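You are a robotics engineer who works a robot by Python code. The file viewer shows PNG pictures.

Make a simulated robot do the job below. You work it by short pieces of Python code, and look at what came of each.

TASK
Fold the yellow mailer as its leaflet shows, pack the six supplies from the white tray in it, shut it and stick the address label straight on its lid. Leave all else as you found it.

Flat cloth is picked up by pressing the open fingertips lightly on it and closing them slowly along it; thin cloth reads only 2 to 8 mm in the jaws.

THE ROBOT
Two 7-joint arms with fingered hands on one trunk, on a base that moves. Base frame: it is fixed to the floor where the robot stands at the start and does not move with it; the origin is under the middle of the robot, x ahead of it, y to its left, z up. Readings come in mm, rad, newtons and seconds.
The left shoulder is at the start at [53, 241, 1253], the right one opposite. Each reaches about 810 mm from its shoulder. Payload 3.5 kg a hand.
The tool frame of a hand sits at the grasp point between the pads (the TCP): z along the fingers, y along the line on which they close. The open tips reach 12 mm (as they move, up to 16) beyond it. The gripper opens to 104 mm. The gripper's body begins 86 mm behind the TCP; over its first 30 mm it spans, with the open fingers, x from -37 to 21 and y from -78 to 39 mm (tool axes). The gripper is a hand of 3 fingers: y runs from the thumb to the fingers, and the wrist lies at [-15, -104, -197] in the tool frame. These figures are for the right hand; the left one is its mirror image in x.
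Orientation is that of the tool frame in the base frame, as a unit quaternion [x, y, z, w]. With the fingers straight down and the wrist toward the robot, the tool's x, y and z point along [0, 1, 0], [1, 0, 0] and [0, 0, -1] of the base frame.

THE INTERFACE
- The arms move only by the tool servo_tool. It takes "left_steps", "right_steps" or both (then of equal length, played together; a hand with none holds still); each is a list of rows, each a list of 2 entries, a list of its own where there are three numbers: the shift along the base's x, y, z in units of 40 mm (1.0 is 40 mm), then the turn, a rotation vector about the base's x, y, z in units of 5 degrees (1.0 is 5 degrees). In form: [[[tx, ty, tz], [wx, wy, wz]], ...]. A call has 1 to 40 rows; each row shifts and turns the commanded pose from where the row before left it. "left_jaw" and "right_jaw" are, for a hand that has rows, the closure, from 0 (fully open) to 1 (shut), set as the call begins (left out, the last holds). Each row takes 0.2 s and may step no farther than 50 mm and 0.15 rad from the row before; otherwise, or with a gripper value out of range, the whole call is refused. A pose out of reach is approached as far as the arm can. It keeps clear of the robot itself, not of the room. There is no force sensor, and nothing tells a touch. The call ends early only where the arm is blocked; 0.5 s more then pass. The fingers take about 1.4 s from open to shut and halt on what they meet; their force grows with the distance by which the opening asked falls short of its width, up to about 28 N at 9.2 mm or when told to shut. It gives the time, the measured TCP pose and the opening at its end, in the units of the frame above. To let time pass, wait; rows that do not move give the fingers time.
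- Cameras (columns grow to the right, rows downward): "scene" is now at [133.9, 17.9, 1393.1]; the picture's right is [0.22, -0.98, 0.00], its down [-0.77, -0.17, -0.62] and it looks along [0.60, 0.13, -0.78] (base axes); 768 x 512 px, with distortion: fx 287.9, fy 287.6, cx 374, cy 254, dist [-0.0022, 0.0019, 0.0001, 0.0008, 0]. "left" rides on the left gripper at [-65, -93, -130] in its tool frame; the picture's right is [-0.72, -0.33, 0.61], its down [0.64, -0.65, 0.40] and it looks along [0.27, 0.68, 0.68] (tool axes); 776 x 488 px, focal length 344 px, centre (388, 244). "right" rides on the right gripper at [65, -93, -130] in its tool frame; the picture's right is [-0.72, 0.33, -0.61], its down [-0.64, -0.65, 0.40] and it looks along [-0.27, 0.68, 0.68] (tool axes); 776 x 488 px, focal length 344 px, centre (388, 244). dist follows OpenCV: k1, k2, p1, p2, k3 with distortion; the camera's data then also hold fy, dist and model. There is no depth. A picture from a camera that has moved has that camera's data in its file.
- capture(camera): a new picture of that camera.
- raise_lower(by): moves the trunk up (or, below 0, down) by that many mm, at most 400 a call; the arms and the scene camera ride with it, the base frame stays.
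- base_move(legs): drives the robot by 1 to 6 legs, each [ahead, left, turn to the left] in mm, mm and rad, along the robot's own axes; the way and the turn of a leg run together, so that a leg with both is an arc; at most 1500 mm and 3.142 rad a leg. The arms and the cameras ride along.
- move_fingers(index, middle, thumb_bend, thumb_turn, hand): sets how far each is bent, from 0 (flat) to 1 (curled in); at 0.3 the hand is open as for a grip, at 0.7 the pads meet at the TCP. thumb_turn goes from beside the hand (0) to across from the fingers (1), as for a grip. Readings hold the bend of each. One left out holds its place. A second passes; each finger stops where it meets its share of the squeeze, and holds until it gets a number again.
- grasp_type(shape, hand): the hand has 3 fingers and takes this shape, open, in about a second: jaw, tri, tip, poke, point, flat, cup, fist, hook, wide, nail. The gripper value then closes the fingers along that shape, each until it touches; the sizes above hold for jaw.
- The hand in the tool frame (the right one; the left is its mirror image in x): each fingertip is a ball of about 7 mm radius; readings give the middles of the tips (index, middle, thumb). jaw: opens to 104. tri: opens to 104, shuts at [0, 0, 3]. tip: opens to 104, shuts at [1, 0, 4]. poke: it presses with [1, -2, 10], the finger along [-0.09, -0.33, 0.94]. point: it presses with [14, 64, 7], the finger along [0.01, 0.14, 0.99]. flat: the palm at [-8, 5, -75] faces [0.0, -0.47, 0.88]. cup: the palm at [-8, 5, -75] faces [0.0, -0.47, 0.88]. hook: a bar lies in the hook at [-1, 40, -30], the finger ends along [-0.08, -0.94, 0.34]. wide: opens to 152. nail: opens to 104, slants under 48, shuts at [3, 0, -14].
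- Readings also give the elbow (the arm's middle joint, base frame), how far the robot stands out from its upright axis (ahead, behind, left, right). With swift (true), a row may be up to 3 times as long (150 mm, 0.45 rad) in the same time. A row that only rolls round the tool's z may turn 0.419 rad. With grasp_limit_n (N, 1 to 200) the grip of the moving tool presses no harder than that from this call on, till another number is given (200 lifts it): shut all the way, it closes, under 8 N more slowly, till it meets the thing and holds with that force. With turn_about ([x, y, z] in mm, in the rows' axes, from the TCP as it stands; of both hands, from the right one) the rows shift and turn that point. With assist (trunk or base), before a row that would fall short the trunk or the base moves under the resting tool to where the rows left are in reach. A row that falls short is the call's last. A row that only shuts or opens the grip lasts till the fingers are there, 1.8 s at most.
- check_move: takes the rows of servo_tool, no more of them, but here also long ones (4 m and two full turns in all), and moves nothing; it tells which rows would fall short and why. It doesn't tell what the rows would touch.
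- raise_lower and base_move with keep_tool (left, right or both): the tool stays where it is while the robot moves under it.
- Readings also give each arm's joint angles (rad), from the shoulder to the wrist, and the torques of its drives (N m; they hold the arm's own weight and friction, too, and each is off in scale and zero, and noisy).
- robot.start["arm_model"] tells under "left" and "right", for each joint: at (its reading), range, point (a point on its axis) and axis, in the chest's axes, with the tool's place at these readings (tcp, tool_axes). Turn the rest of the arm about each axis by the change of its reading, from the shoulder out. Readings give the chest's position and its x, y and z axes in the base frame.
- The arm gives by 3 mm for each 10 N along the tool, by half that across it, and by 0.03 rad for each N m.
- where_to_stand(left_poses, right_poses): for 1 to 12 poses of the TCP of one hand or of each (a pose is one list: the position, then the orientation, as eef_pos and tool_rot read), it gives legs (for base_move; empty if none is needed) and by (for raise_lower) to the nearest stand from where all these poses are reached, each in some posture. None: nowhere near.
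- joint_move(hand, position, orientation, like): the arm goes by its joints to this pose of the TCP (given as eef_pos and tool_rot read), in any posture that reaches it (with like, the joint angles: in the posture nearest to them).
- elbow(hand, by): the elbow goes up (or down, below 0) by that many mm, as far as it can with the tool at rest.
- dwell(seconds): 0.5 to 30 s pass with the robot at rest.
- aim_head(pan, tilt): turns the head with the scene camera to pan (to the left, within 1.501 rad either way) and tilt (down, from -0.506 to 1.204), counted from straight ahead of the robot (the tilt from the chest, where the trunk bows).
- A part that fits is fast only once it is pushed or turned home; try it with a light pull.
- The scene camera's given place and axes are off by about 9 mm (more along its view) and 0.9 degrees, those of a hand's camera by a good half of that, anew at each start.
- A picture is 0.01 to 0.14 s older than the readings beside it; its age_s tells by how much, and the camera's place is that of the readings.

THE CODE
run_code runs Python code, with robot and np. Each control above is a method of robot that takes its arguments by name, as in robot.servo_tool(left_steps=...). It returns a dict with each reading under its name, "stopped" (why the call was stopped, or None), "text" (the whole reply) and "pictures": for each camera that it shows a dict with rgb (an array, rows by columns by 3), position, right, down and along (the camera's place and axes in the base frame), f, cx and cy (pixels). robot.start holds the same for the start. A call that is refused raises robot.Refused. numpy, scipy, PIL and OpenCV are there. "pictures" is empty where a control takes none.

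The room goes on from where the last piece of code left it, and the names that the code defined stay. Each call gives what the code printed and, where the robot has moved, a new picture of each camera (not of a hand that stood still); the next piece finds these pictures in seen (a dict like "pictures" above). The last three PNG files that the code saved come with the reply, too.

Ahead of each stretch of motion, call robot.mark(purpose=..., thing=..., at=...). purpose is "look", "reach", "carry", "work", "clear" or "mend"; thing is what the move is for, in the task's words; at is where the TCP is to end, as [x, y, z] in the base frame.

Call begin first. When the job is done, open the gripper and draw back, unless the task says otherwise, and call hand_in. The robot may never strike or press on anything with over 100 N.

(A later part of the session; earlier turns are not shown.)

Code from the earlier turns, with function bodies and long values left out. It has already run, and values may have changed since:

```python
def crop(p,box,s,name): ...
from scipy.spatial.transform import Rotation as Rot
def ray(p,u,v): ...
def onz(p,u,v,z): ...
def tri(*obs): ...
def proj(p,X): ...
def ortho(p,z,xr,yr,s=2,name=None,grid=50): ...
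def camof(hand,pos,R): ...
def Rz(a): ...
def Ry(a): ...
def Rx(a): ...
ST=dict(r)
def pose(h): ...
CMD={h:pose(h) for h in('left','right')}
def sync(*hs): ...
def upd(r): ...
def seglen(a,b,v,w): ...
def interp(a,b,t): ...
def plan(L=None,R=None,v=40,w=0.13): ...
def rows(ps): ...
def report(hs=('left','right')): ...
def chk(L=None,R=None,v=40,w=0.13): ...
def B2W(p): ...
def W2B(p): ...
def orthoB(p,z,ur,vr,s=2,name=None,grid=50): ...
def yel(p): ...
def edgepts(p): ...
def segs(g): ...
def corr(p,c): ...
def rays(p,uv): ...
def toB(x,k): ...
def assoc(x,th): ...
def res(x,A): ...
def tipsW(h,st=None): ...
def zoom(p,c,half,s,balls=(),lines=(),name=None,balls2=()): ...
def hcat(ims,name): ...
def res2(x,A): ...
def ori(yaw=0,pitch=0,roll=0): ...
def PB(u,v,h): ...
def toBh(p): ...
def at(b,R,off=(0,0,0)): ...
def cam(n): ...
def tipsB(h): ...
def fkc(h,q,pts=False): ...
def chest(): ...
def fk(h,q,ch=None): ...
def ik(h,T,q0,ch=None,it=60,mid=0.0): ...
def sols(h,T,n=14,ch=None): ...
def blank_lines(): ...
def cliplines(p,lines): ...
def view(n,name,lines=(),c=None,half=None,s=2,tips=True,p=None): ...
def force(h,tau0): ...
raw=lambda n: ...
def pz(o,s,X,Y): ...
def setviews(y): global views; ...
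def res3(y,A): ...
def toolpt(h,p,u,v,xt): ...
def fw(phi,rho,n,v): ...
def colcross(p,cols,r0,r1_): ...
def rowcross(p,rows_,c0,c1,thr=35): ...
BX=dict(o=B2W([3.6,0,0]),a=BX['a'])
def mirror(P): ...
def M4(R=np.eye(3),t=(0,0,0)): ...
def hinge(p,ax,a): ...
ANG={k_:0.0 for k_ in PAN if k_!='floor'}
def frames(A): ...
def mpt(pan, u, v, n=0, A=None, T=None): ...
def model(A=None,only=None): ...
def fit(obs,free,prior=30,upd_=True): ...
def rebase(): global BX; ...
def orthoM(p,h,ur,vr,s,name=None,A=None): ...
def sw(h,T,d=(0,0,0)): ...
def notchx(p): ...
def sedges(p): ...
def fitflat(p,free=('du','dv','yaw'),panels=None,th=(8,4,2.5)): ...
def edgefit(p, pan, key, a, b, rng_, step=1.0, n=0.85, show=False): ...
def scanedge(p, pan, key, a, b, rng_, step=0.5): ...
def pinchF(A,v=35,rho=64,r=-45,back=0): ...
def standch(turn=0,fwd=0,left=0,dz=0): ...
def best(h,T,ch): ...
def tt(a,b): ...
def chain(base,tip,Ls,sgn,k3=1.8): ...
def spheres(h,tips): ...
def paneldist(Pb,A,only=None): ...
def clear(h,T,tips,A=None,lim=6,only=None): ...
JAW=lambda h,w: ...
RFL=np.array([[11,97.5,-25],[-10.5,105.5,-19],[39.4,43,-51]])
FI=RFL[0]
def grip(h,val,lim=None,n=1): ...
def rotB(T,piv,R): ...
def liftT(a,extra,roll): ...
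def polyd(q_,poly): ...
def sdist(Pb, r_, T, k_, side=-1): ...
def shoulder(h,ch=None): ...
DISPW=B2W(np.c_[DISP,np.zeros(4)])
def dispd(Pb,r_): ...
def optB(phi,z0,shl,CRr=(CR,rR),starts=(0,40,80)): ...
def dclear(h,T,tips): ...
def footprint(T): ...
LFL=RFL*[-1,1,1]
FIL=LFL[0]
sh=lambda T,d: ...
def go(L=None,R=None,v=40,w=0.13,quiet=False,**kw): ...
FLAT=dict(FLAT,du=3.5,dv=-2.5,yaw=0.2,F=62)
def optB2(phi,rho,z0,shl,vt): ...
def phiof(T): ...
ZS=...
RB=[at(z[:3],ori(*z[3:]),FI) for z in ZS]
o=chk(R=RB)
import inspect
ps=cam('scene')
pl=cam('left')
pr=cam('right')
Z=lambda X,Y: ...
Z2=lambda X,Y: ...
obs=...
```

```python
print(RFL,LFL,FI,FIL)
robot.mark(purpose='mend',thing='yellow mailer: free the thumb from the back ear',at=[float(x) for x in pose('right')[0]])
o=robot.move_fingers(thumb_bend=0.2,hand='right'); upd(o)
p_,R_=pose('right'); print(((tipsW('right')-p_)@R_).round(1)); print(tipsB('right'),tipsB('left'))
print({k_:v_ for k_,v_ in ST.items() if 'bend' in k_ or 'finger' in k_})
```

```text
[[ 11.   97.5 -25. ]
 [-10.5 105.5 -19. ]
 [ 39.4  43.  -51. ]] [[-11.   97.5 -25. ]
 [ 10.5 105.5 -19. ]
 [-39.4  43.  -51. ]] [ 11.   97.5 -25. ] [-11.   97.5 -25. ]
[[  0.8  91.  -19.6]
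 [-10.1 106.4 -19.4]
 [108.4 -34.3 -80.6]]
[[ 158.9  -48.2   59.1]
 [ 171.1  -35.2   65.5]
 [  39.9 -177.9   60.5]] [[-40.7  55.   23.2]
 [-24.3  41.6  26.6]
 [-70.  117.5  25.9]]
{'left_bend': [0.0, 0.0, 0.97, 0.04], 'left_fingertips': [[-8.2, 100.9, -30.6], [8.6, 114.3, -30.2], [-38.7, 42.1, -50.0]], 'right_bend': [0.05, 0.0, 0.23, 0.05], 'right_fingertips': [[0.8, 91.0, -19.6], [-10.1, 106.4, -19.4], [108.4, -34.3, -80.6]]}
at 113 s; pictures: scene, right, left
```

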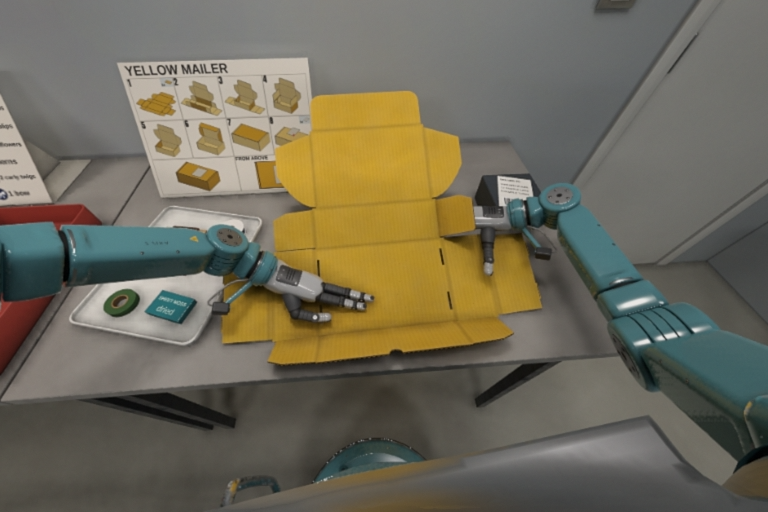

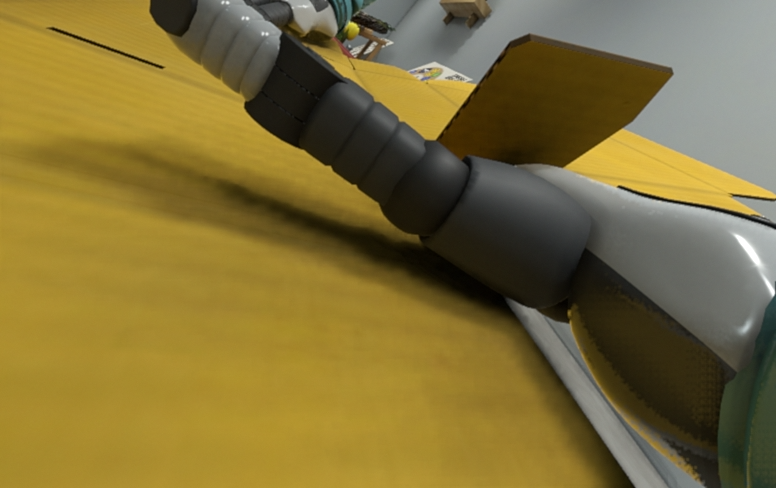

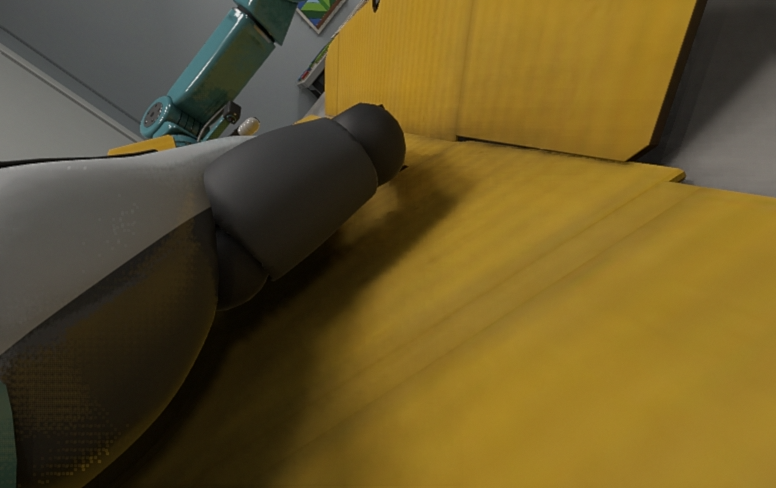

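```python
# rebase on the predicted flat pose (front edge stays)
fe=mpt('floor',-85,0); yw=ANG['yaw']; d_=np.array([np.cos(np.radians(yw)),np.sin(np.radians(yw))])
c_=fe[:2]+84.3*d_; old=dict(ANG); hb=B2W(mpt('floor',85,0)*[1,1,0])
BX=dict(o=B2W([c_[0],c_[1],0]),a=BX['a']+yw); print(BX)
hbB=W2B(hb); ANG.update(du=float(hbB[0]-84.3),dv=float(hbB[1]),yaw=0.)
print(mpt('floor',-85,0).round(1),mpt('floor',85,0).round(1))
def tilt(A,t):
    A=dict(A); A.update(tp=-t,dh=168.6*np.sin(np.radians(t)),du=-168.6*(1-np.cos(np.radians(t))),dv=0,yaw=0,tr=0); return A
_sph0=spheres
def spheres(h,tips):
    N,C,r_=_sph0(h,tips); m=np.array([1 if h=='right' else -1,1,1]); t=np.array(tips[2],float)*m
    if t[0]>75:
        c=[np.array([12,-18,-98.]),np.array([55,-28,-96.]),np.array([86,-34,-90.]),t]; C=C.copy()
        for j,n in enumerate(('th1','th2','th3')):
            ii=[i for i,x in enumerate(N) if x==n]
            for k_,i in enumerate(ii): s_=k_/(len(ii)-1); C[i]=(c[j]*(1-s_)+c[j+1]*s_)*m
    return N,C,r_
REX=np.array([RFL[0],RFL[1],[108.4,-34.3,-80.6]])
print(tipsB('right'),tipsB('left'))
for h in('left','right'):
    N,C,r_=spheres(h,REX if h=='right' else LFL); T=pose(h); Pb=toBh(T[0]+C@T[1].T)
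    print(h,[(n,p.round().tolist()) for n,p in zip(N,Pb) if n in('wrist','cam','palm')])
    print('shoulder',toBh(shoulder(h,chest())[None]).round() if True else '')
print(toBh(np.array(DISPW)).round() if np.array(DISPW).ndim==2 else DISPW)
```

```text
{'o': array([522.53, 263.17,   0.  ]), 'a': np.float64(-3.2446523952999122)}
[-84.3   0.    2.2] [72.5  0.  64.3]
[[ 126.9  -98.1   59.1]
 [ 141.5  -88.1   65.5]
 [ -17.2 -199.3   60.5]] [[-46.1  45.4  23.2]
 [-32.9  28.8  26.6]
 [-61.3 112.7  25.9]]
left [('palm', [-6.0, 130.0, 60.0]), ('palm', [-1.0, 146.0, 66.0]), ('palm', [4.0, 163.0, 72.0]), ('palm', [9.0, 179.0, 77.0]), ('palm', [14.0, 196.0, 83.0]), ('palm', [-24.0, 134.0, 60.0]), ('palm', [-19.0, 151.0, 66.0]), ('palm', [-14.0, 167.0, 71.0]), ('palm', [-9.0, 184.0, 77.0]), ('palm', [-5.0, 200.0, 83.0]), ('wrist', [18.0, 217.0, 100.0]), ('wrist', [24.0, 246.0, 115.0]), ('wrist', [31.0, 275.0, 131.0]), ('cam', [-5.0, 228.0, 98.0]), ('cam', [-20.0, 243.0, 93.0]), ('cam', [-34.0, 257.0, 88.0]), ('cam', [-48.0, 272.0, 83.0]), ('cam', [-53.0, 268.0, 74.0]), ('cam', [-54.0, 283.0, 89.0])]
shoulder [[-390.  300.  379.]]
right [('palm', [112.0, -191.0, 92.0]), ('palm', [108.0, -208.0, 94.0]), ('palm', [103.0, -226.0, 96.0]), ('palm', [99.0, -243.0, 99.0]), ('palm', [95.0, -260.0, 101.0]), ('palm', [94.0, -185.0, 92.0]), ('palm', [90.0, -203.0, 94.0]), ('palm', [85.0, -220.0, 97.0]), ('palm', [81.0, -237.0, 99.0]), ('palm', [77.0, -255.0, 101.0]), ('wrist', [87.0, -284.0, 113.0]), ('wrist', [77.0, -314.0, 123.0]), ('wrist', [68.0, -345.0, 132.0]), ('cam', [61.0, -281.0, 112.0]), ('cam', [42.0, -285.0, 105.0]), ('cam', [22.0, -289.0, 99.0]), ('cam', [3.0, -293.0, 93.0]), ('cam', [1.0, -286.0, 85.0]), ('cam', [-8.0, -301.0, 96.0])]
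shoulder [[-361. -180.  379.]]
[[ 114. -265. -822.]
 [ 102. -387. -822.]
 [ 254. -389. -822.]
 [ 258. -272. -822.]]
at 113 s; pictures: none, as the robot has not moved
```

```python
def HS(h,T,tips):
    N,C,r_=spheres(h,tips); return np.array(N),toBh(T[0]+C@T[1].T),r_
def evalB(T,tips,t=0,lidel=6,eB=20):
    N,Pb,r_=HS('right',T,tips); k=np.array([n[:3] in('idx','mid') for n in N])
    for phi in np.arange(0,180,0.5):
        A=tilt(dict(FLAT,F=60,B=phi,lid=lidel,eBr=eB),t); F_=frames(A)
        a=sdist(Pb[k],r_[k],F_,'B')[0]; b=sdist(Pb[k],r_[k],F_,'lid')[0]
        if min(a.min(),b.min())>0: break
    who=N[k][np.minimum(a,b).argmin()]; return phi,who,A
RP=[((127,-98,64),ori(73.6,26)),((150,-95,82),ori(86,32)),((175,-92,103),ori(96,38)),((195,-90,125),ori(98,40)),
    ((160,-90,150),ori(98,36)),((120,-90,165),ori(98,32)),((75,-90,168),ori(98,28)),((35,-90,155),ori(96,24)),((18,-90,115),ori(94,18)),((15,-90,80),ori(92,12)),((15,-85,45),ori(90,6)),((18,-80,14),ori(90,2))]
for (b,R),t in zip(RP,[21.6,14,7,0,0,0,0,0,0,0,0,0]):
    T=at(b,R,FI); phi,who,A=evalB(T,REX,t,lidel=6 if np.hypot(b[0]-85,b[2])>100 else 0,eB=20 if b[0]>70 else 5)
    print(b,phi,who,clear('right',T,REX,A,lim=8),dclear('right',T,REX),sw('right',T)[0])
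```

```text
(127, -98, 64) 14.5 idx1 {'B': ('idx1', 0.1), 'eBr': ('idx1', -0.6), 'Sr': ('th1', 1.8), 'str': ('th1', -0.7), 'Ir': ('th1', -1.8)} ('wrist', 4.9) 533
(150, -95, 82) 30.0 idx2 {'B': ('idx2', 0.8), 'lid': ('idx2', 0.5), 'eBr': ('idx1', 1.9), 'Wr': ('idx1', -3.9)} ('wrist', -0.1) 605
(175, -92, 103) 39.0 idx2 {'lid': ('idx2', 0.1), 'Wr': ('idx1', -1.4)} ('cam', -16.0) 668
(195, -90, 125) 49.5 idx2 {'lid': ('idx2', 0.8), 'Wr': ('idx1', 0.1)} ('cam', -3.7) 688
(160, -90, 150) 63.5 idx2 {'lid': ('idx2', 0.1), 'Wr': ('idx1', -0.1)} ('cam', 36.6) 641
(120, -90, 165) 77.5 idx3 {'lid': ('idx3', 0.1), 'Wr': ('idx2', 1.4)} ('cam', 68.0) 593
(75, -90, 168) 93.0 idx3 {'lid': ('idx3', 0.2), 'Wr': ('idx2', 5.3)} ('th1', 93.9) 545
(35, -90, 155) 0.0 mid1 {} ('wrist', 103.7) 498
(18, -90, 115) 0.0 mid1 {} ('wrist', 92.8) 476
(15, -90, 80) 0.0 mid1 {} ('wrist', 84.1) 466
(15, -85, 45) 0.0 mid1 {} ('wrist', 75.7) 458
(18, -80, 14) 0.0 mid1 {'floor': ('mid3', -0.7), 'table': ('mid3', 1.0)} ('wrist', 63.1) 463
at 113 s; pictures: none, as the robot has not moved
```

```python
for h in('left','right'):
    p_,R_=pose(h); c_,Rc_=CMD[h]
    print(h,'defl tool',((p_-c_)@Rc_).round(1),'B',((p_-c_)@Rz(BX['a'])).round(1),'rot',(Rot.from_matrix(R_@Rc_.T).as_rotvec()@Rz(BX['a'])).round(3))
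print(toBh((CMD['left'][0]+np.array(LFL)@CMD['left'][1].T)).round(1))
print({k_:v_ for k_,v_ in ST.items() if 'stand' in k_ or 'out' in k_ or 'torq' in k_})
def evalB(T,tips,t=0,lidel=6,eB=20,p0=0):
    N,Pb,r_=HS('right',T,tips); k=np.array([n[:3] in('idx','mid') for n in N])
    for phi in np.arange(p0,180,0.5):
        A=tilt(dict(FLAT,F=60,B=phi,lid=lidel,eBr=eB),t); F_=frames(A)
        a=sdist(Pb[k],r_[k],F_,'B')[0]; b=sdist(Pb[k],r_[k],F_,'lid')[0]
        if min(a.min(),b.min())>0: break
    who=N[k][np.minimum(a,b).argmin()]; return phi,who,A
RP=[((127,-98,64),ori(73.6,26)),((130,-95,80),ori(82,29)),((126,-92,100),ori(87,33)),((122,-90,125),ori(89,36)),
    ((108,-90,152),ori(92,36)),((75,-90,168),ori(96,30)),((40,-90,160),ori(96,24)),((20,-90,130),ori(94,18)),((15,-90,100),ori(92,14)),((15,-90,75),ori(92,12)),((15,-85,45),ori(90,6)),((18,-80,17),ori(90,2))]
ph=0
for (b,R),t in zip(RP,[21.6,14,7,0,0,0,0,0,0,0,0,0]):
    T=at(b,R,FI); ph,who,A=evalB(T,REX,t,lidel=6 if np.hypot(b[0]-85,b[2])>100 else 0,eB=20 if b[0]>70 else 5,p0=max(0,ph-5))
    print(b,ph,who,clear('right',T,REX,A,lim=8),dclear('right',T,REX),sw('right',T)[0])
o=chk(R=[at(b,R,FI) for b,R in RP[1:]])
```

```text
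left defl tool [ -2.6   4.9 -13.3] B [-3.1 -1.9 14. ] rot [-0.09  0.   -0.02]
right defl tool [-4.  -1.9  0.6] B [ 3.4 -2.5 -1.4] rot [ 0.01  0.02 -0.01]
[[-43.4  44.8  -5. ]
 [-24.3  31.5  -9.5]
 [-58.7 107.7  11.1]]
{'left_joint torques': [10.22, 2.13, -2.62, -3.57, -3.33, -4.56, 0.66], 'right_joint torques': [11.85, 1.72, 1.7, 7.15, 2.53, -1.46, -0.18], 'stands out': [583.0, 240.0, 428.0, 487.0], "left joints allow a turn about the tool's z of": [4.538, -3.84], "right joints allow a turn about the tool's z of": [4.712, -1.571], 'left hand out of reach, approached as far as the arm can': "row 5 (row 5: the arm would meet the robot's body; short by 15.0 mm and 0.052 rad)"}
(127, -98, 64) 14.5 idx1 {'B': ('idx1', 0.1), 'eBr': ('idx1', -0.6), 'Sr': ('th1', 1.8), 'str': ('th1', -0.7), 'Ir': ('th1', -1.8)} ('wrist', 4.9) 533
(130, -95, 80) 44.5 idx1 {'B': ('idx1', 0.2), 'eBr': ('idx1', -0.2), 'Wr': ('idx1', 5.4)} ('wrist', 8.1) 567
(126, -92, 100) 63.0 idx2 {'B': ('idx3', 6.7), 'lid': ('idx2', 0.2), 'Wr': ('idx1', -3.1)} ('wrist', 13.5) 582
(122, -90, 125) 76.5 idx2 {'lid': ('idx2', 1.2), 'Wr': ('palm', -2.1)} ('wrist', 24.7) 581
(108, -90, 152) 82.0 idx2 {'lid': ('idx2', 1.0), 'Wr': ('palm', 0.1)} ('wrist', 51.7) 571
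(75, -90, 168) 93.0 idx3 {'lid': ('idx3', 0.2), 'Wr': ('idx2', 4.3)} ('th1', 90.2) 541
(40, -90, 160) 105.5 idx3 {'lid': ('idx3', 0.3)} ('wrist', 107.5) 501
(20, -90, 130) 117.5 idx3 {'lid': ('idx3', 0.9)} ('wrist', 105.6) 473
(15, -90, 100) 127.0 idx3 {'lid': ('idx3', 0.2)} ('wrist', 95.6) 463
(15, -90, 75) 137.0 idx3 {'lid': ('idx3', 0.7)} ('wrist', 80.1) 468
(15, -85, 45) 153.5 idx3 {'B': ('idx3', 0.4), 'lid': ('idx3', 0.5)} ('wrist', 75.7) 458
(18, -80, 17) 177.5 mid3 {'floor': ('mid3', 2.3), 'B': ('mid3', 0.3), 'table': ('mid3', 4.0)} ('wrist', 65.0) 462
every row is in reach
right fingertips at the last pose, as now bent (base frame): [[547.0, 176.0, 834.0], [559.0, 191.0, 833.0], [433.0, 56.0, 889.0]]
at 113 s; pictures: scene
```

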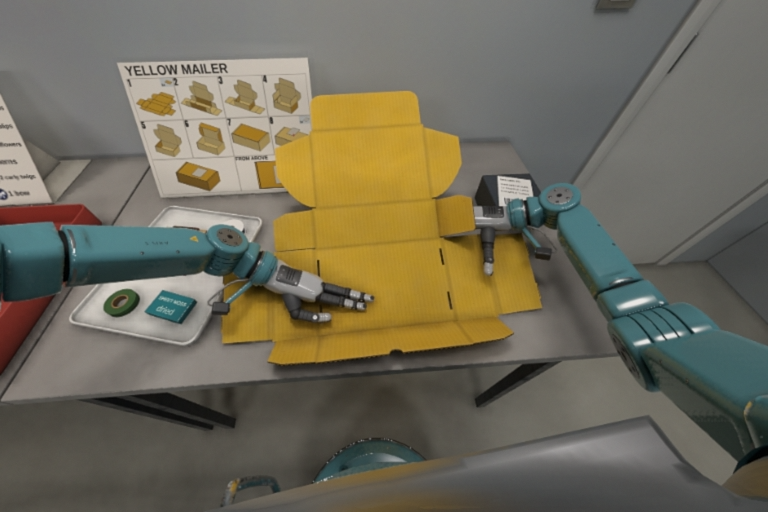

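```python
mL=np.array(LFL[1])
L1=at((-24.3,31.5,-13),ori(-99,9),mL); L2=at((-24,31,-17),ori(-95,7),mL); L3=at((-23,31,-18),ori(-92,6),mL)
for T in(L3,):
    Ta=at((-23,31,9),T[1],mL)
    for ph in(120,125,130,135,140): print(ph,clear('left',Ta,LFL,dict(FLAT,F=60,B=ph,lid=4),lim=5))
robot.mark(purpose='work',thing='yellow mailer: fold the back wall up',at=[float(x) for x in at(*RP[3],FI)[0]])
o=go(L=[L1,L2,L3],R=[at((133,-95,74),ori(83,29),FI),at((130,-92,96),ori(87,33),FI),at(*RP[3],FI)],v=14,w=0.07)
print(tipsB('left'),tipsB('right'))
```

```text
120 {'floor': ('mid3', 0.0), 'Wl': ('wrist', -9.6), 'table': ('mid3', 1.7)}
125 {'floor': ('mid3', 0.0), 'Wl': ('wrist', -18.1), 'table': ('mid3', 1.7)}
130 {'floor': ('mid3', 0.0), 'Wl': ('wrist', -16.7), 'table': ('mid3', 1.7)}
135 {'floor': ('mid3', 0.0), 'Wl': ('palm', -19.0), 'table': ('mid3', 1.7)}
140 {'floor': ('mid3', 0.0), 'lid': ('palm', -4.6), 'Wl': ('palm', -18.3), 'table': ('mid3', 1.7)}
left [502.9 397.1 787.9] err [ 2.6 -1.8 14.1] rot err [-7.2 -0.1 -3.7] w 50.6 q [1.55, 0.515, -2.206, 1.529, -0.309, 0.461, 1.321]
right [653.9  89.9 840.7] err [  8.4 -11.7 -28.5] rot err [-4.9  0.3 -3.9] w 162.5 q [1.143, 0.391, -0.295, 0.195, 1.628, -1.621, -1.967]
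!! SHORT right [  8. -12. -28.] 
[[-51.9  44.2  16.8]
 [-29.2  26.7  26.1]
 [-69.6 107.1  23.8]] [[ 143.4  -97.    82.4]
 [ 157.7  -85.6   90.6]
 [  26.2 -230.8   69.1]]
at 114 s; pictures: scene, right, left
```

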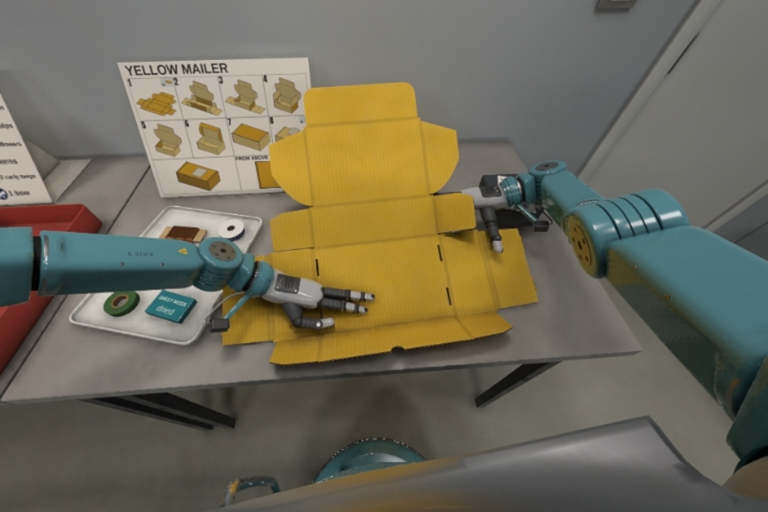

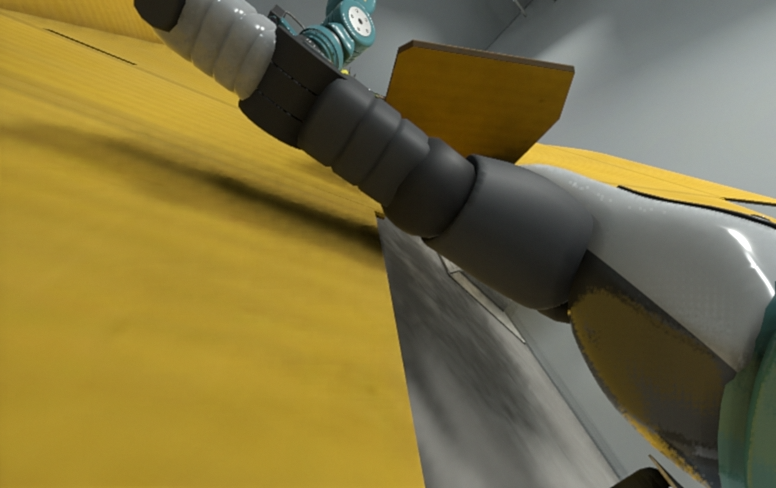

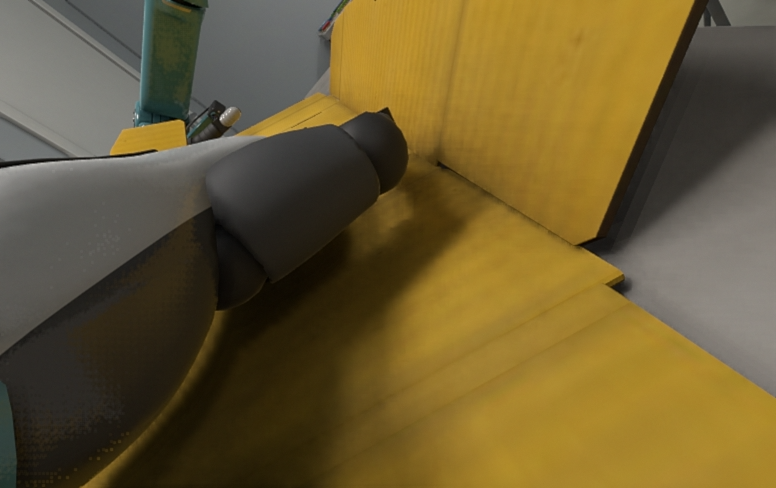

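```python
print(o['text'][:1500]); print(o['stopped'])
ps=cam('scene'); pr=cam('right'); pl=cam('left')
zoom(ps,(370,230),(210,150),4,[],[],'s.png')
zoom(pr,(388,244),(388,244),2,[],[],'r.png')
```

```text
time_s: 114.1
left_eef_pos: [502.9, 397.1, 787.9]
left_tool_rot: [0.99, -0.078, 0.0, 0.115]
left_width: 50.6
left_shape: fingers
left_bend: [0.0, 0.0, 0.99, 0.07]
left_fingertips: [[-15.0, 99.6, -28.9], [9.5, 116.4, -34.1], [-38.7, 42.1, -50.0]]
left_joint angles: [1.55, 0.515, -2.206, 1.529, -0.309, 0.461, 1.321]
left_joint torques: [6.41, 0.32, -1.91, -3.07, -2.63, -4.34, 0.44]
left_elbow: [419.9, 714.3, 1138.7]
right_eef_pos: [653.9, 89.9, 840.7]
right_tool_rot: [0.068, 0.961, 0.267, 0.021]
right_width: 162.5
right_shape: fingers
right_bend: [0.06, 0.0, 0.22, 0.06]
right_fingertips: [[3.2, 91.4, -19.0], [-10.1, 106.4, -19.4], [108.6, -38.0, -81.9]]
right_joint angles: [1.143, 0.391, -0.295, 0.195, 1.628, -1.621, -1.967]
right_joint torques: [14.57, -2.5, 1.52, 4.13, 1.72, -1.8, 0.11]
right_elbow: [408.3, -4.0, 1072.4]
right hand out of reach, approached as far as the arm can: row 5 (row 5: the arm is stretched; short by 3.0 mm and 0.017 rad)
left joints allow a turn about the tool's z of: [4.712, -3.491]
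right joints allow a turn about the tool's z of: [0.0, 0.0]
trunk travel left (down, up): [-296.0, 458.0]
robot x, y, heading: [83.5, 343.1, 0.006]
stands out: [609.0, 240.0, 446.0, 500.0]
chest position: [131.0, 343.8, 1202.2]
chest axes: [[0.9915, 0.0039, -0.13], [-0.004, 1.0, 0.0002], [0.13, 0.0004, 0.9915]]
head pan, tilt: [-0.171, 0.93]
None
at 115 s; pictures: s.png, r.png
```

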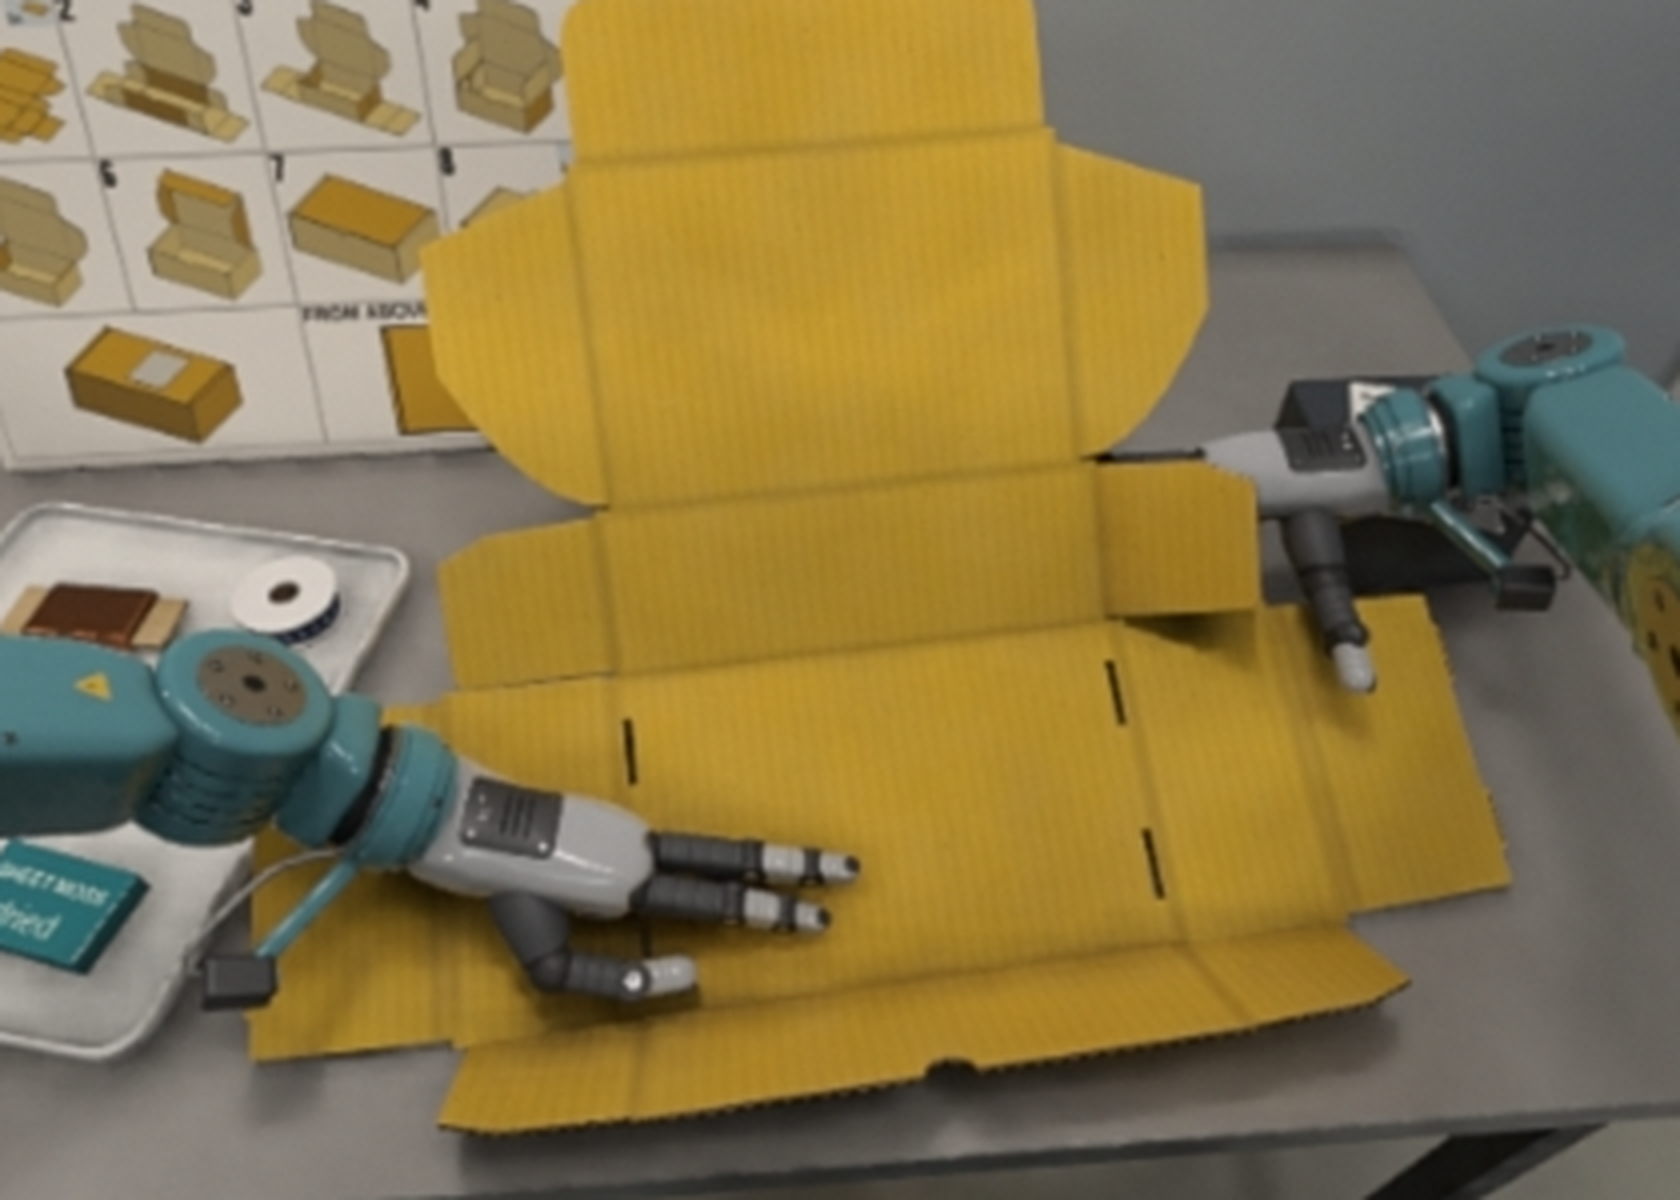

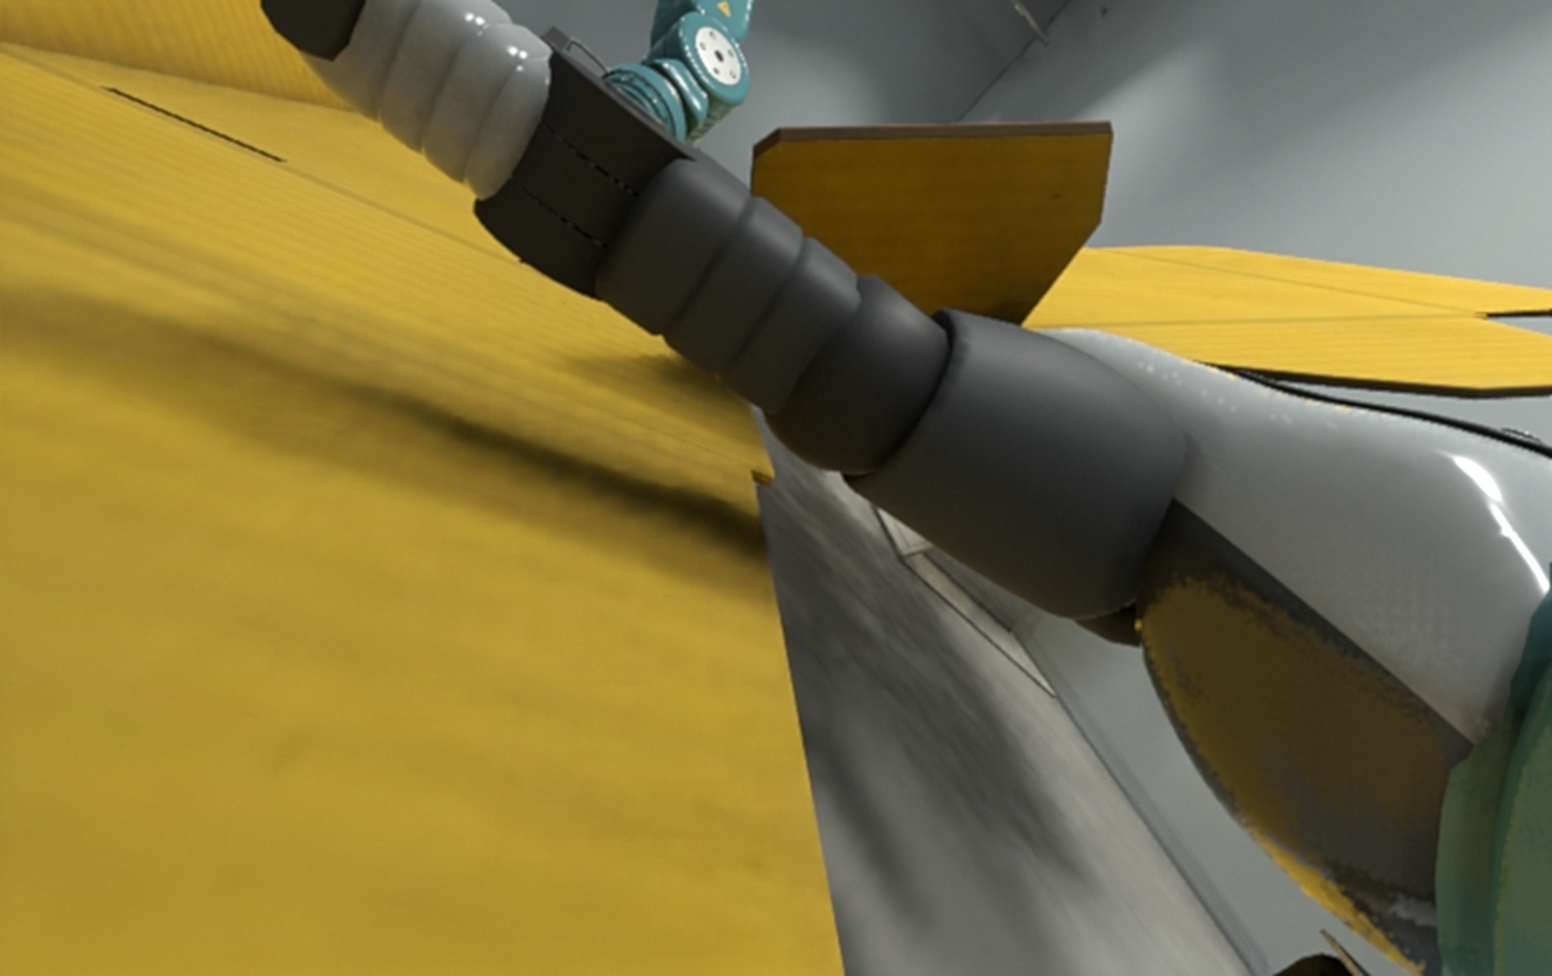

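```python
Z=lambda X,Y:np.array(pz((160,80),4,X,Y))
obs=[(ps,Z(1109,660),('floor',62,-124)),(ps,Z(1122,724),('floor',27.5,-124)),(ps,Z(1146,829),('floor',-27.5,-124)),(ps,Z(1160,898),('floor',-62,-124)),
(ps,Z(628,720),('floor',62,124)),(ps,Z(633,785),('floor',27.5,124)),(ps,Z(254,1062),('Il',-79,302)),(ps,Z(1509,884),('Ir',-79,-302)),(ps,Z(1424,595),('Ir',79,-302)),
(ps,Z(455,1047),('Sl',-86,215)),(ps,Z(1350,921),('Sr',-86,-215)),(ps,Z(419,248),('Wl',300,193.5)),(ps,Z(1200,186),('Wr',300,-193.5)),
(ps,Z(608,505),('lid',168,120)),(ps,Z(1083,458),('lid',168,-120)),(ps,Z(438,566),('eBl',149,208)),(ps,Z(438,1124),('eFl',-149,208)),(ps,Z(1410,981),('eFr',-149,-208)),(ps,Z(1256,482),('eBr',149,-208)),(ps,Z(1258,608),('eBr',91,-208))]
obs+=[(pr,Z2(105,88),('floor',-62,-124)),(pr,Z2(286,160),('floor',-27.5,-124)),(pr,Z2(1112,128),('eBr',149,-208)),(pr,Z2(780,132),('eBr',91,-208)),(pr,Z2(772,480),('Sr',86,-215))]
fit(obs,['du','dv','dh','yaw','tp','tr','B','lid','F','eBr','Sl','Sr'],prior=60)
for k_ in [('floor',-85,131),('floor',-85,-131),('floor',85,131),('floor',85,-131),('Il',-79,302),('Il',79,302),('Ir',79,-302),('Wl',300,193),('tuck',409,0)]: print(k_,mpt(*k_).round())
tl=np.array(ST['left_fingertips']); tr_=np.array(ST['right_fingertips'])
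print(clear('right',pose('right'),tr_,lim=10)); print(clear('left',pose('left'),tl,lim=12))
view('left','l.png',model(),p=pl)
```

```text
{'du': -2.8, 'dv': 1.3, 'dh': 56.3, 'yaw': 1.9, 'tp': -19.2, 'tr': -0.0, 'B': 25.9, 'lid': -0.6, 'F': 59.8, 'eBr': 39.2, 'Sl': 0.2, 'Sr': 0.5} res [0.7 0.4 0.6 0.4 0.4 0.2 0.3 0.7 0.7 0.6 0.6 0.2 0.1 1.3 1.4 0.5 1.  0.2 0.5 1.5 1.1 2.1 1.2 1.  0.9]
('floor', -85, 131) [-82. 129.   2.]
('floor', -85, -131) [ -73. -131.    2.]
('floor', 85, 131) [ 77. 134.  57.]
('floor', 85, -131) [  86. -126.   57.]
('Il', -79, 302) [-82. 298.   4.]
('Il', 79, 302) [ 66. 303.  56.]
('Ir', 79, -302) [  85. -296.   57.]
('Wl', 300, 193) [227. 200. 207.]
('tuck', 409, 0) [310.  12. 283.]
{'B': ('idx2', -1.8), 'lid': ('mid2', 6.3), 'eBr': ('idx2', -1.8), 'Wr': ('mid1', 0.9)}
{'floor': ('idx3', -2.9), 'F': ('th2', 10.4), 'eFl': ('th2', 10.3), 'Sl': ('th2', 11.2), 'table': ('idx3', 9.5)}
at 115 s; pictures: l.png
```

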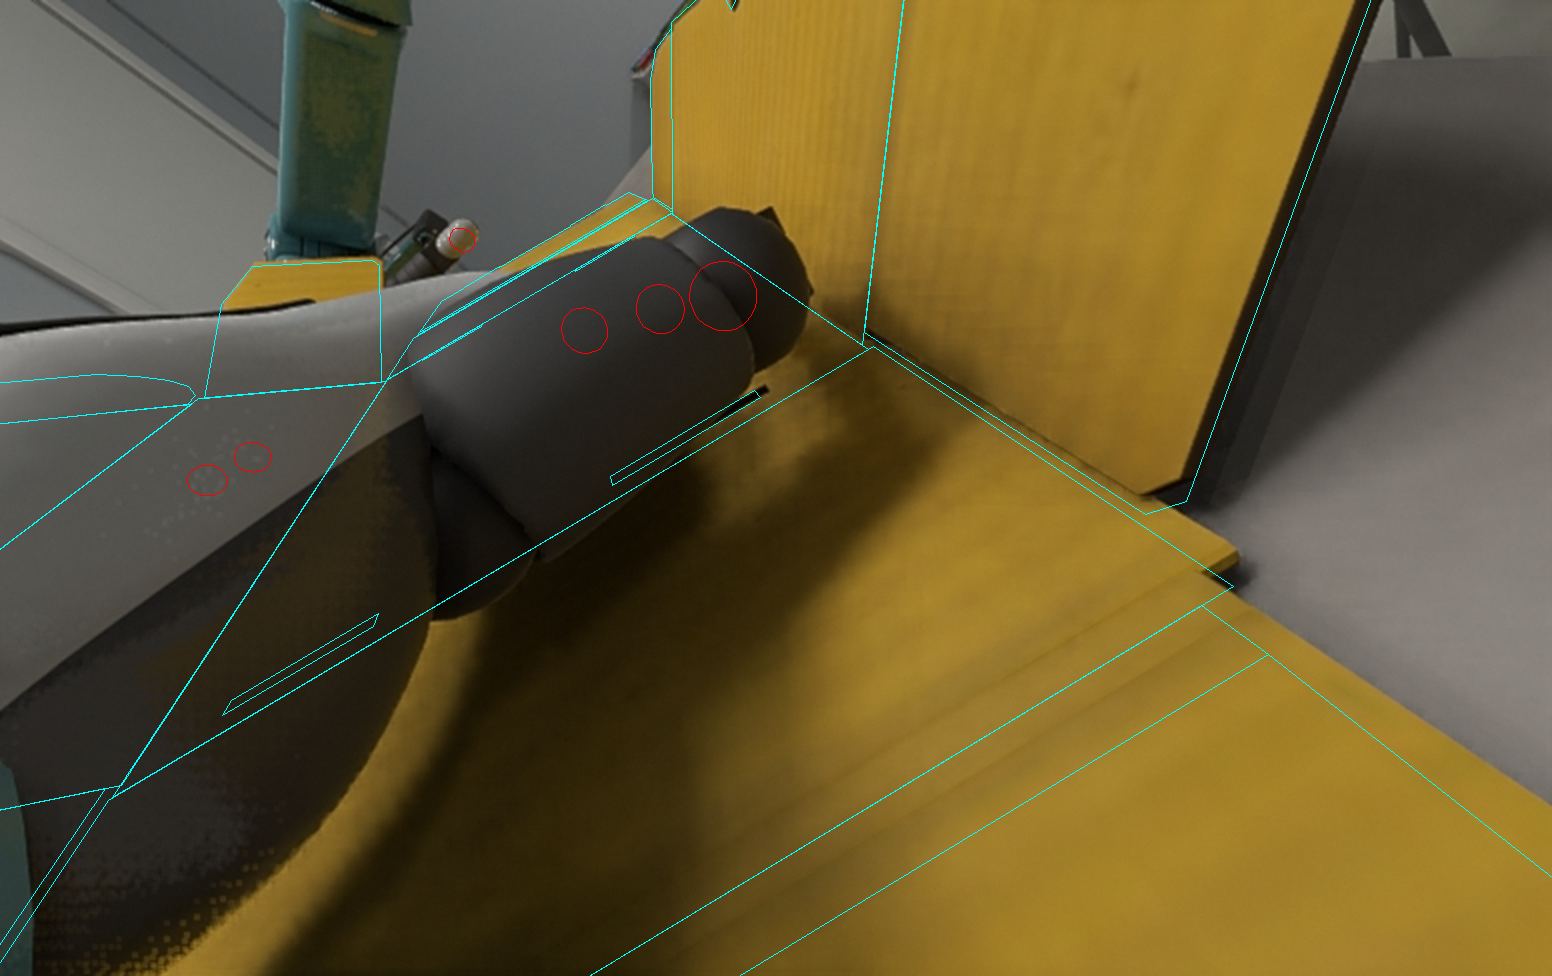

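```python
CMD['left']=L2; print(sw('right',pose('right')))
Ht=lambda u,v,h,yw=-78,p=6: at((u,v,h),ori(yw,p),mL)
A29=tilt(dict(ANG,B=9),29); A29['du']+=7
LP=[at((-27,33,15),ori(-94,6),mL),at((-24,40,52),ori(-90,6),mL),Ht(-5,60,70,-83),Ht(12,72,72)]
for T in LP[1:]: print(clear('left',T,LFL,A29,lim=12))
for ph in(110,120,125,130,135): print(ph,clear('left',Ht(20,72,9),LFL,dict(FLAT,du=7,F=60,B=ph,lid=4),lim=6))
o=chk(L=LP+[Ht(20,72,-12)])
```

```text
(583, array([ 139., -357.,  134.]))
{'floor': ('mid3', 10.8)}
{}
{'floor': ('mid3', 10.8)}
110 {'floor': ('mid3', 0.0), 'table': ('mid3', 1.7)}
120 {'floor': ('mid3', 0.0), 'table': ('mid3', 1.7)}
125 {'floor': ('mid3', 0.0), 'table': ('mid3', 1.7)}
130 {'floor': ('mid3', 0.0), 'Wl': ('palm', -0.3), 'table': ('mid3', 1.7)}
135 {'floor': ('mid3', 0.0), 'Wl': ('palm', -9.6), 'table': ('mid3', 1.7)}
every row is in reach
left fingertips at the last pose, as now bent (base frame): [[524.0, 339.0, 818.0], [551.0, 327.0, 823.0], [486.0, 393.0, 834.0]]
at 115 s; pictures: scene, right
```

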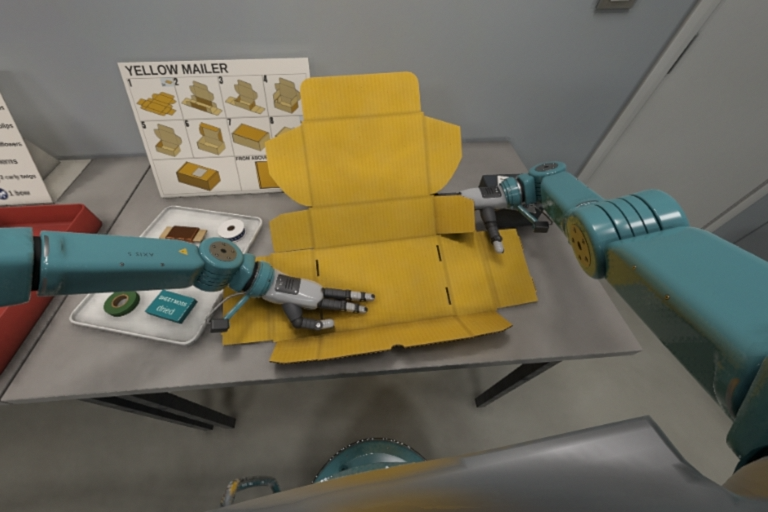

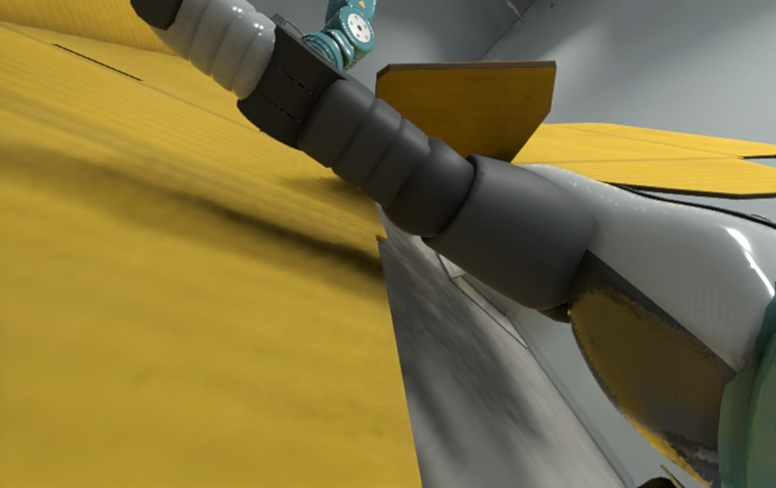

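```python
robot.mark(purpose='mend',thing='yellow mailer: hold the floor farther back',at=[float(x) for x in Ht(20,72,-12)[0]])
o=go(L=LP,v=[16,18,30,30],w=0.1)
print(tipsB('left'),tipsB('right'))
view('scene','s.png',model(A29),c=(370,230),half=(210,170),s=3)
```

```text
left [511.4 435.4 861.9] err [-1.1  0.9 -1.9] rot err [-0.4 -0.  -0. ] w 50.9 q [1.969, 0.571, -2.484, 1.888, -0.227, 0.148, 1.644]
[[-12.5  78.7  75.6]
 [ 11.3  72.9  72.2]
 [-52.5 127.8  94.6]] [[ 134.3  -94.7   85.7]
 [ 151.7  -83.    92. ]
 [  27.8 -232.9   57. ]]
at 117 s; pictures: scene, right, left, s.png
```

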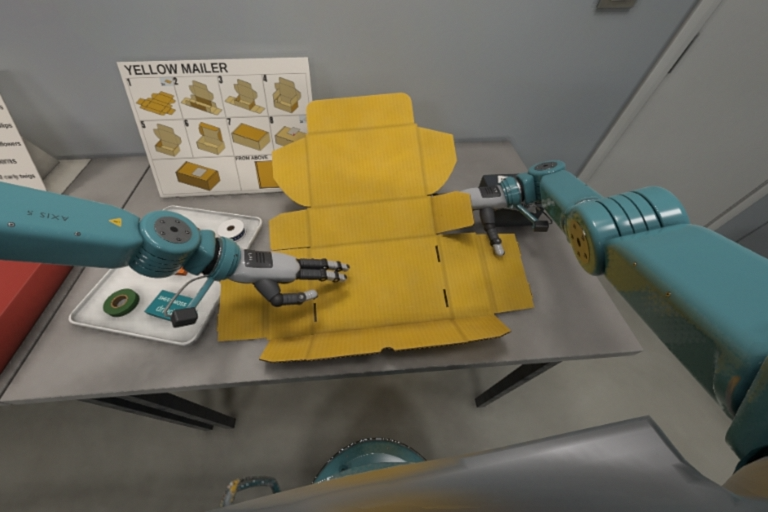

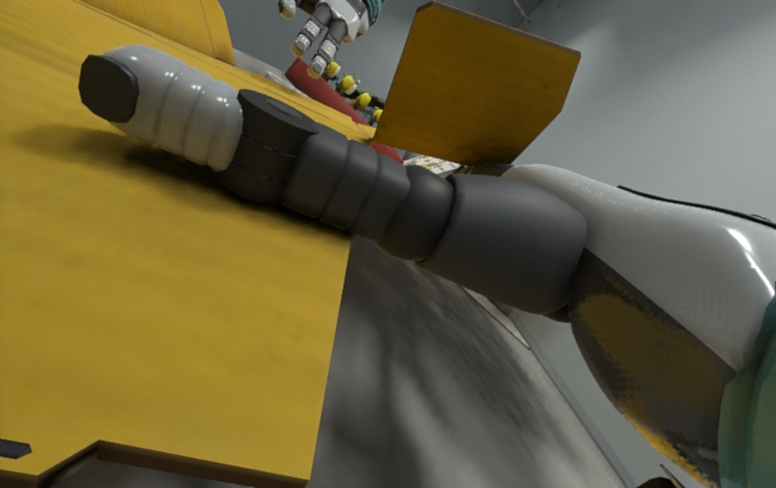

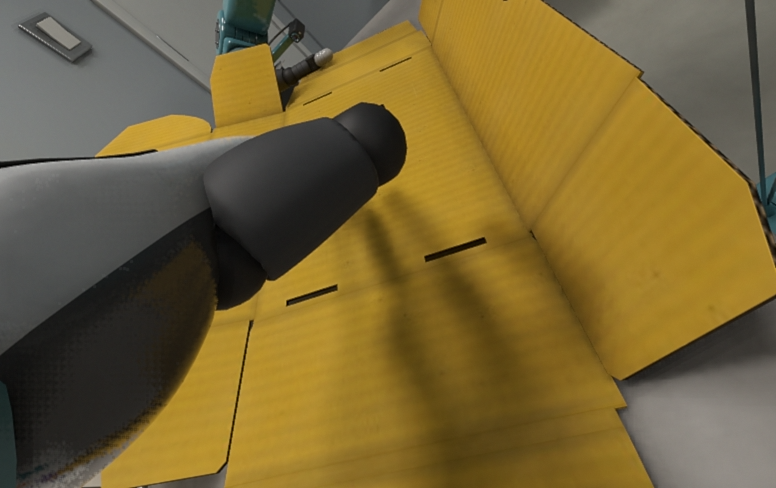

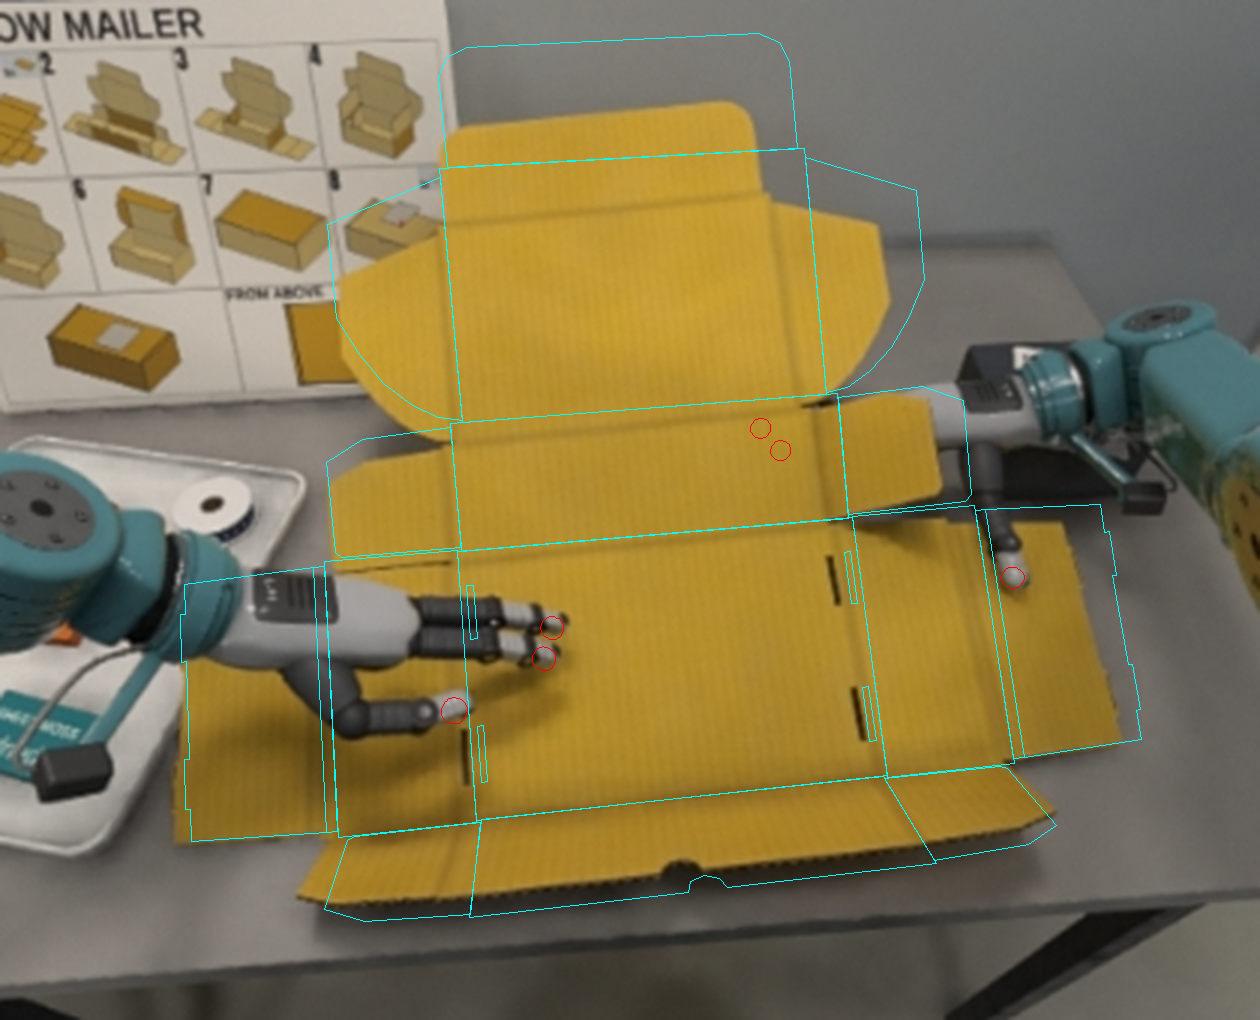

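```python
ps=cam('scene'); pr=cam('right'); pl=cam('left')
o=upd(robot.dwell(seconds=0.5)) if False else None
print(ST['right_bend'],ST['right_fingertips'],ST['right_joint angles'])
zoom(ps,(370,230),(210,150),4,[],[],'s.png')
zoom(pl,(388,244),(388,244),2,[],[],'l.png')
```

```text
[0.03, 0.0, 0.12, 0.16] [[6.5, 92.3, -20.7], [-10.1, 106.4, -19.4], [104.3, -45.9, -72.0]] [1.154, 0.382, -0.272, 0.173, 1.602, -1.646, -1.983]
at 117 s; pictures: s.png, l.png
```

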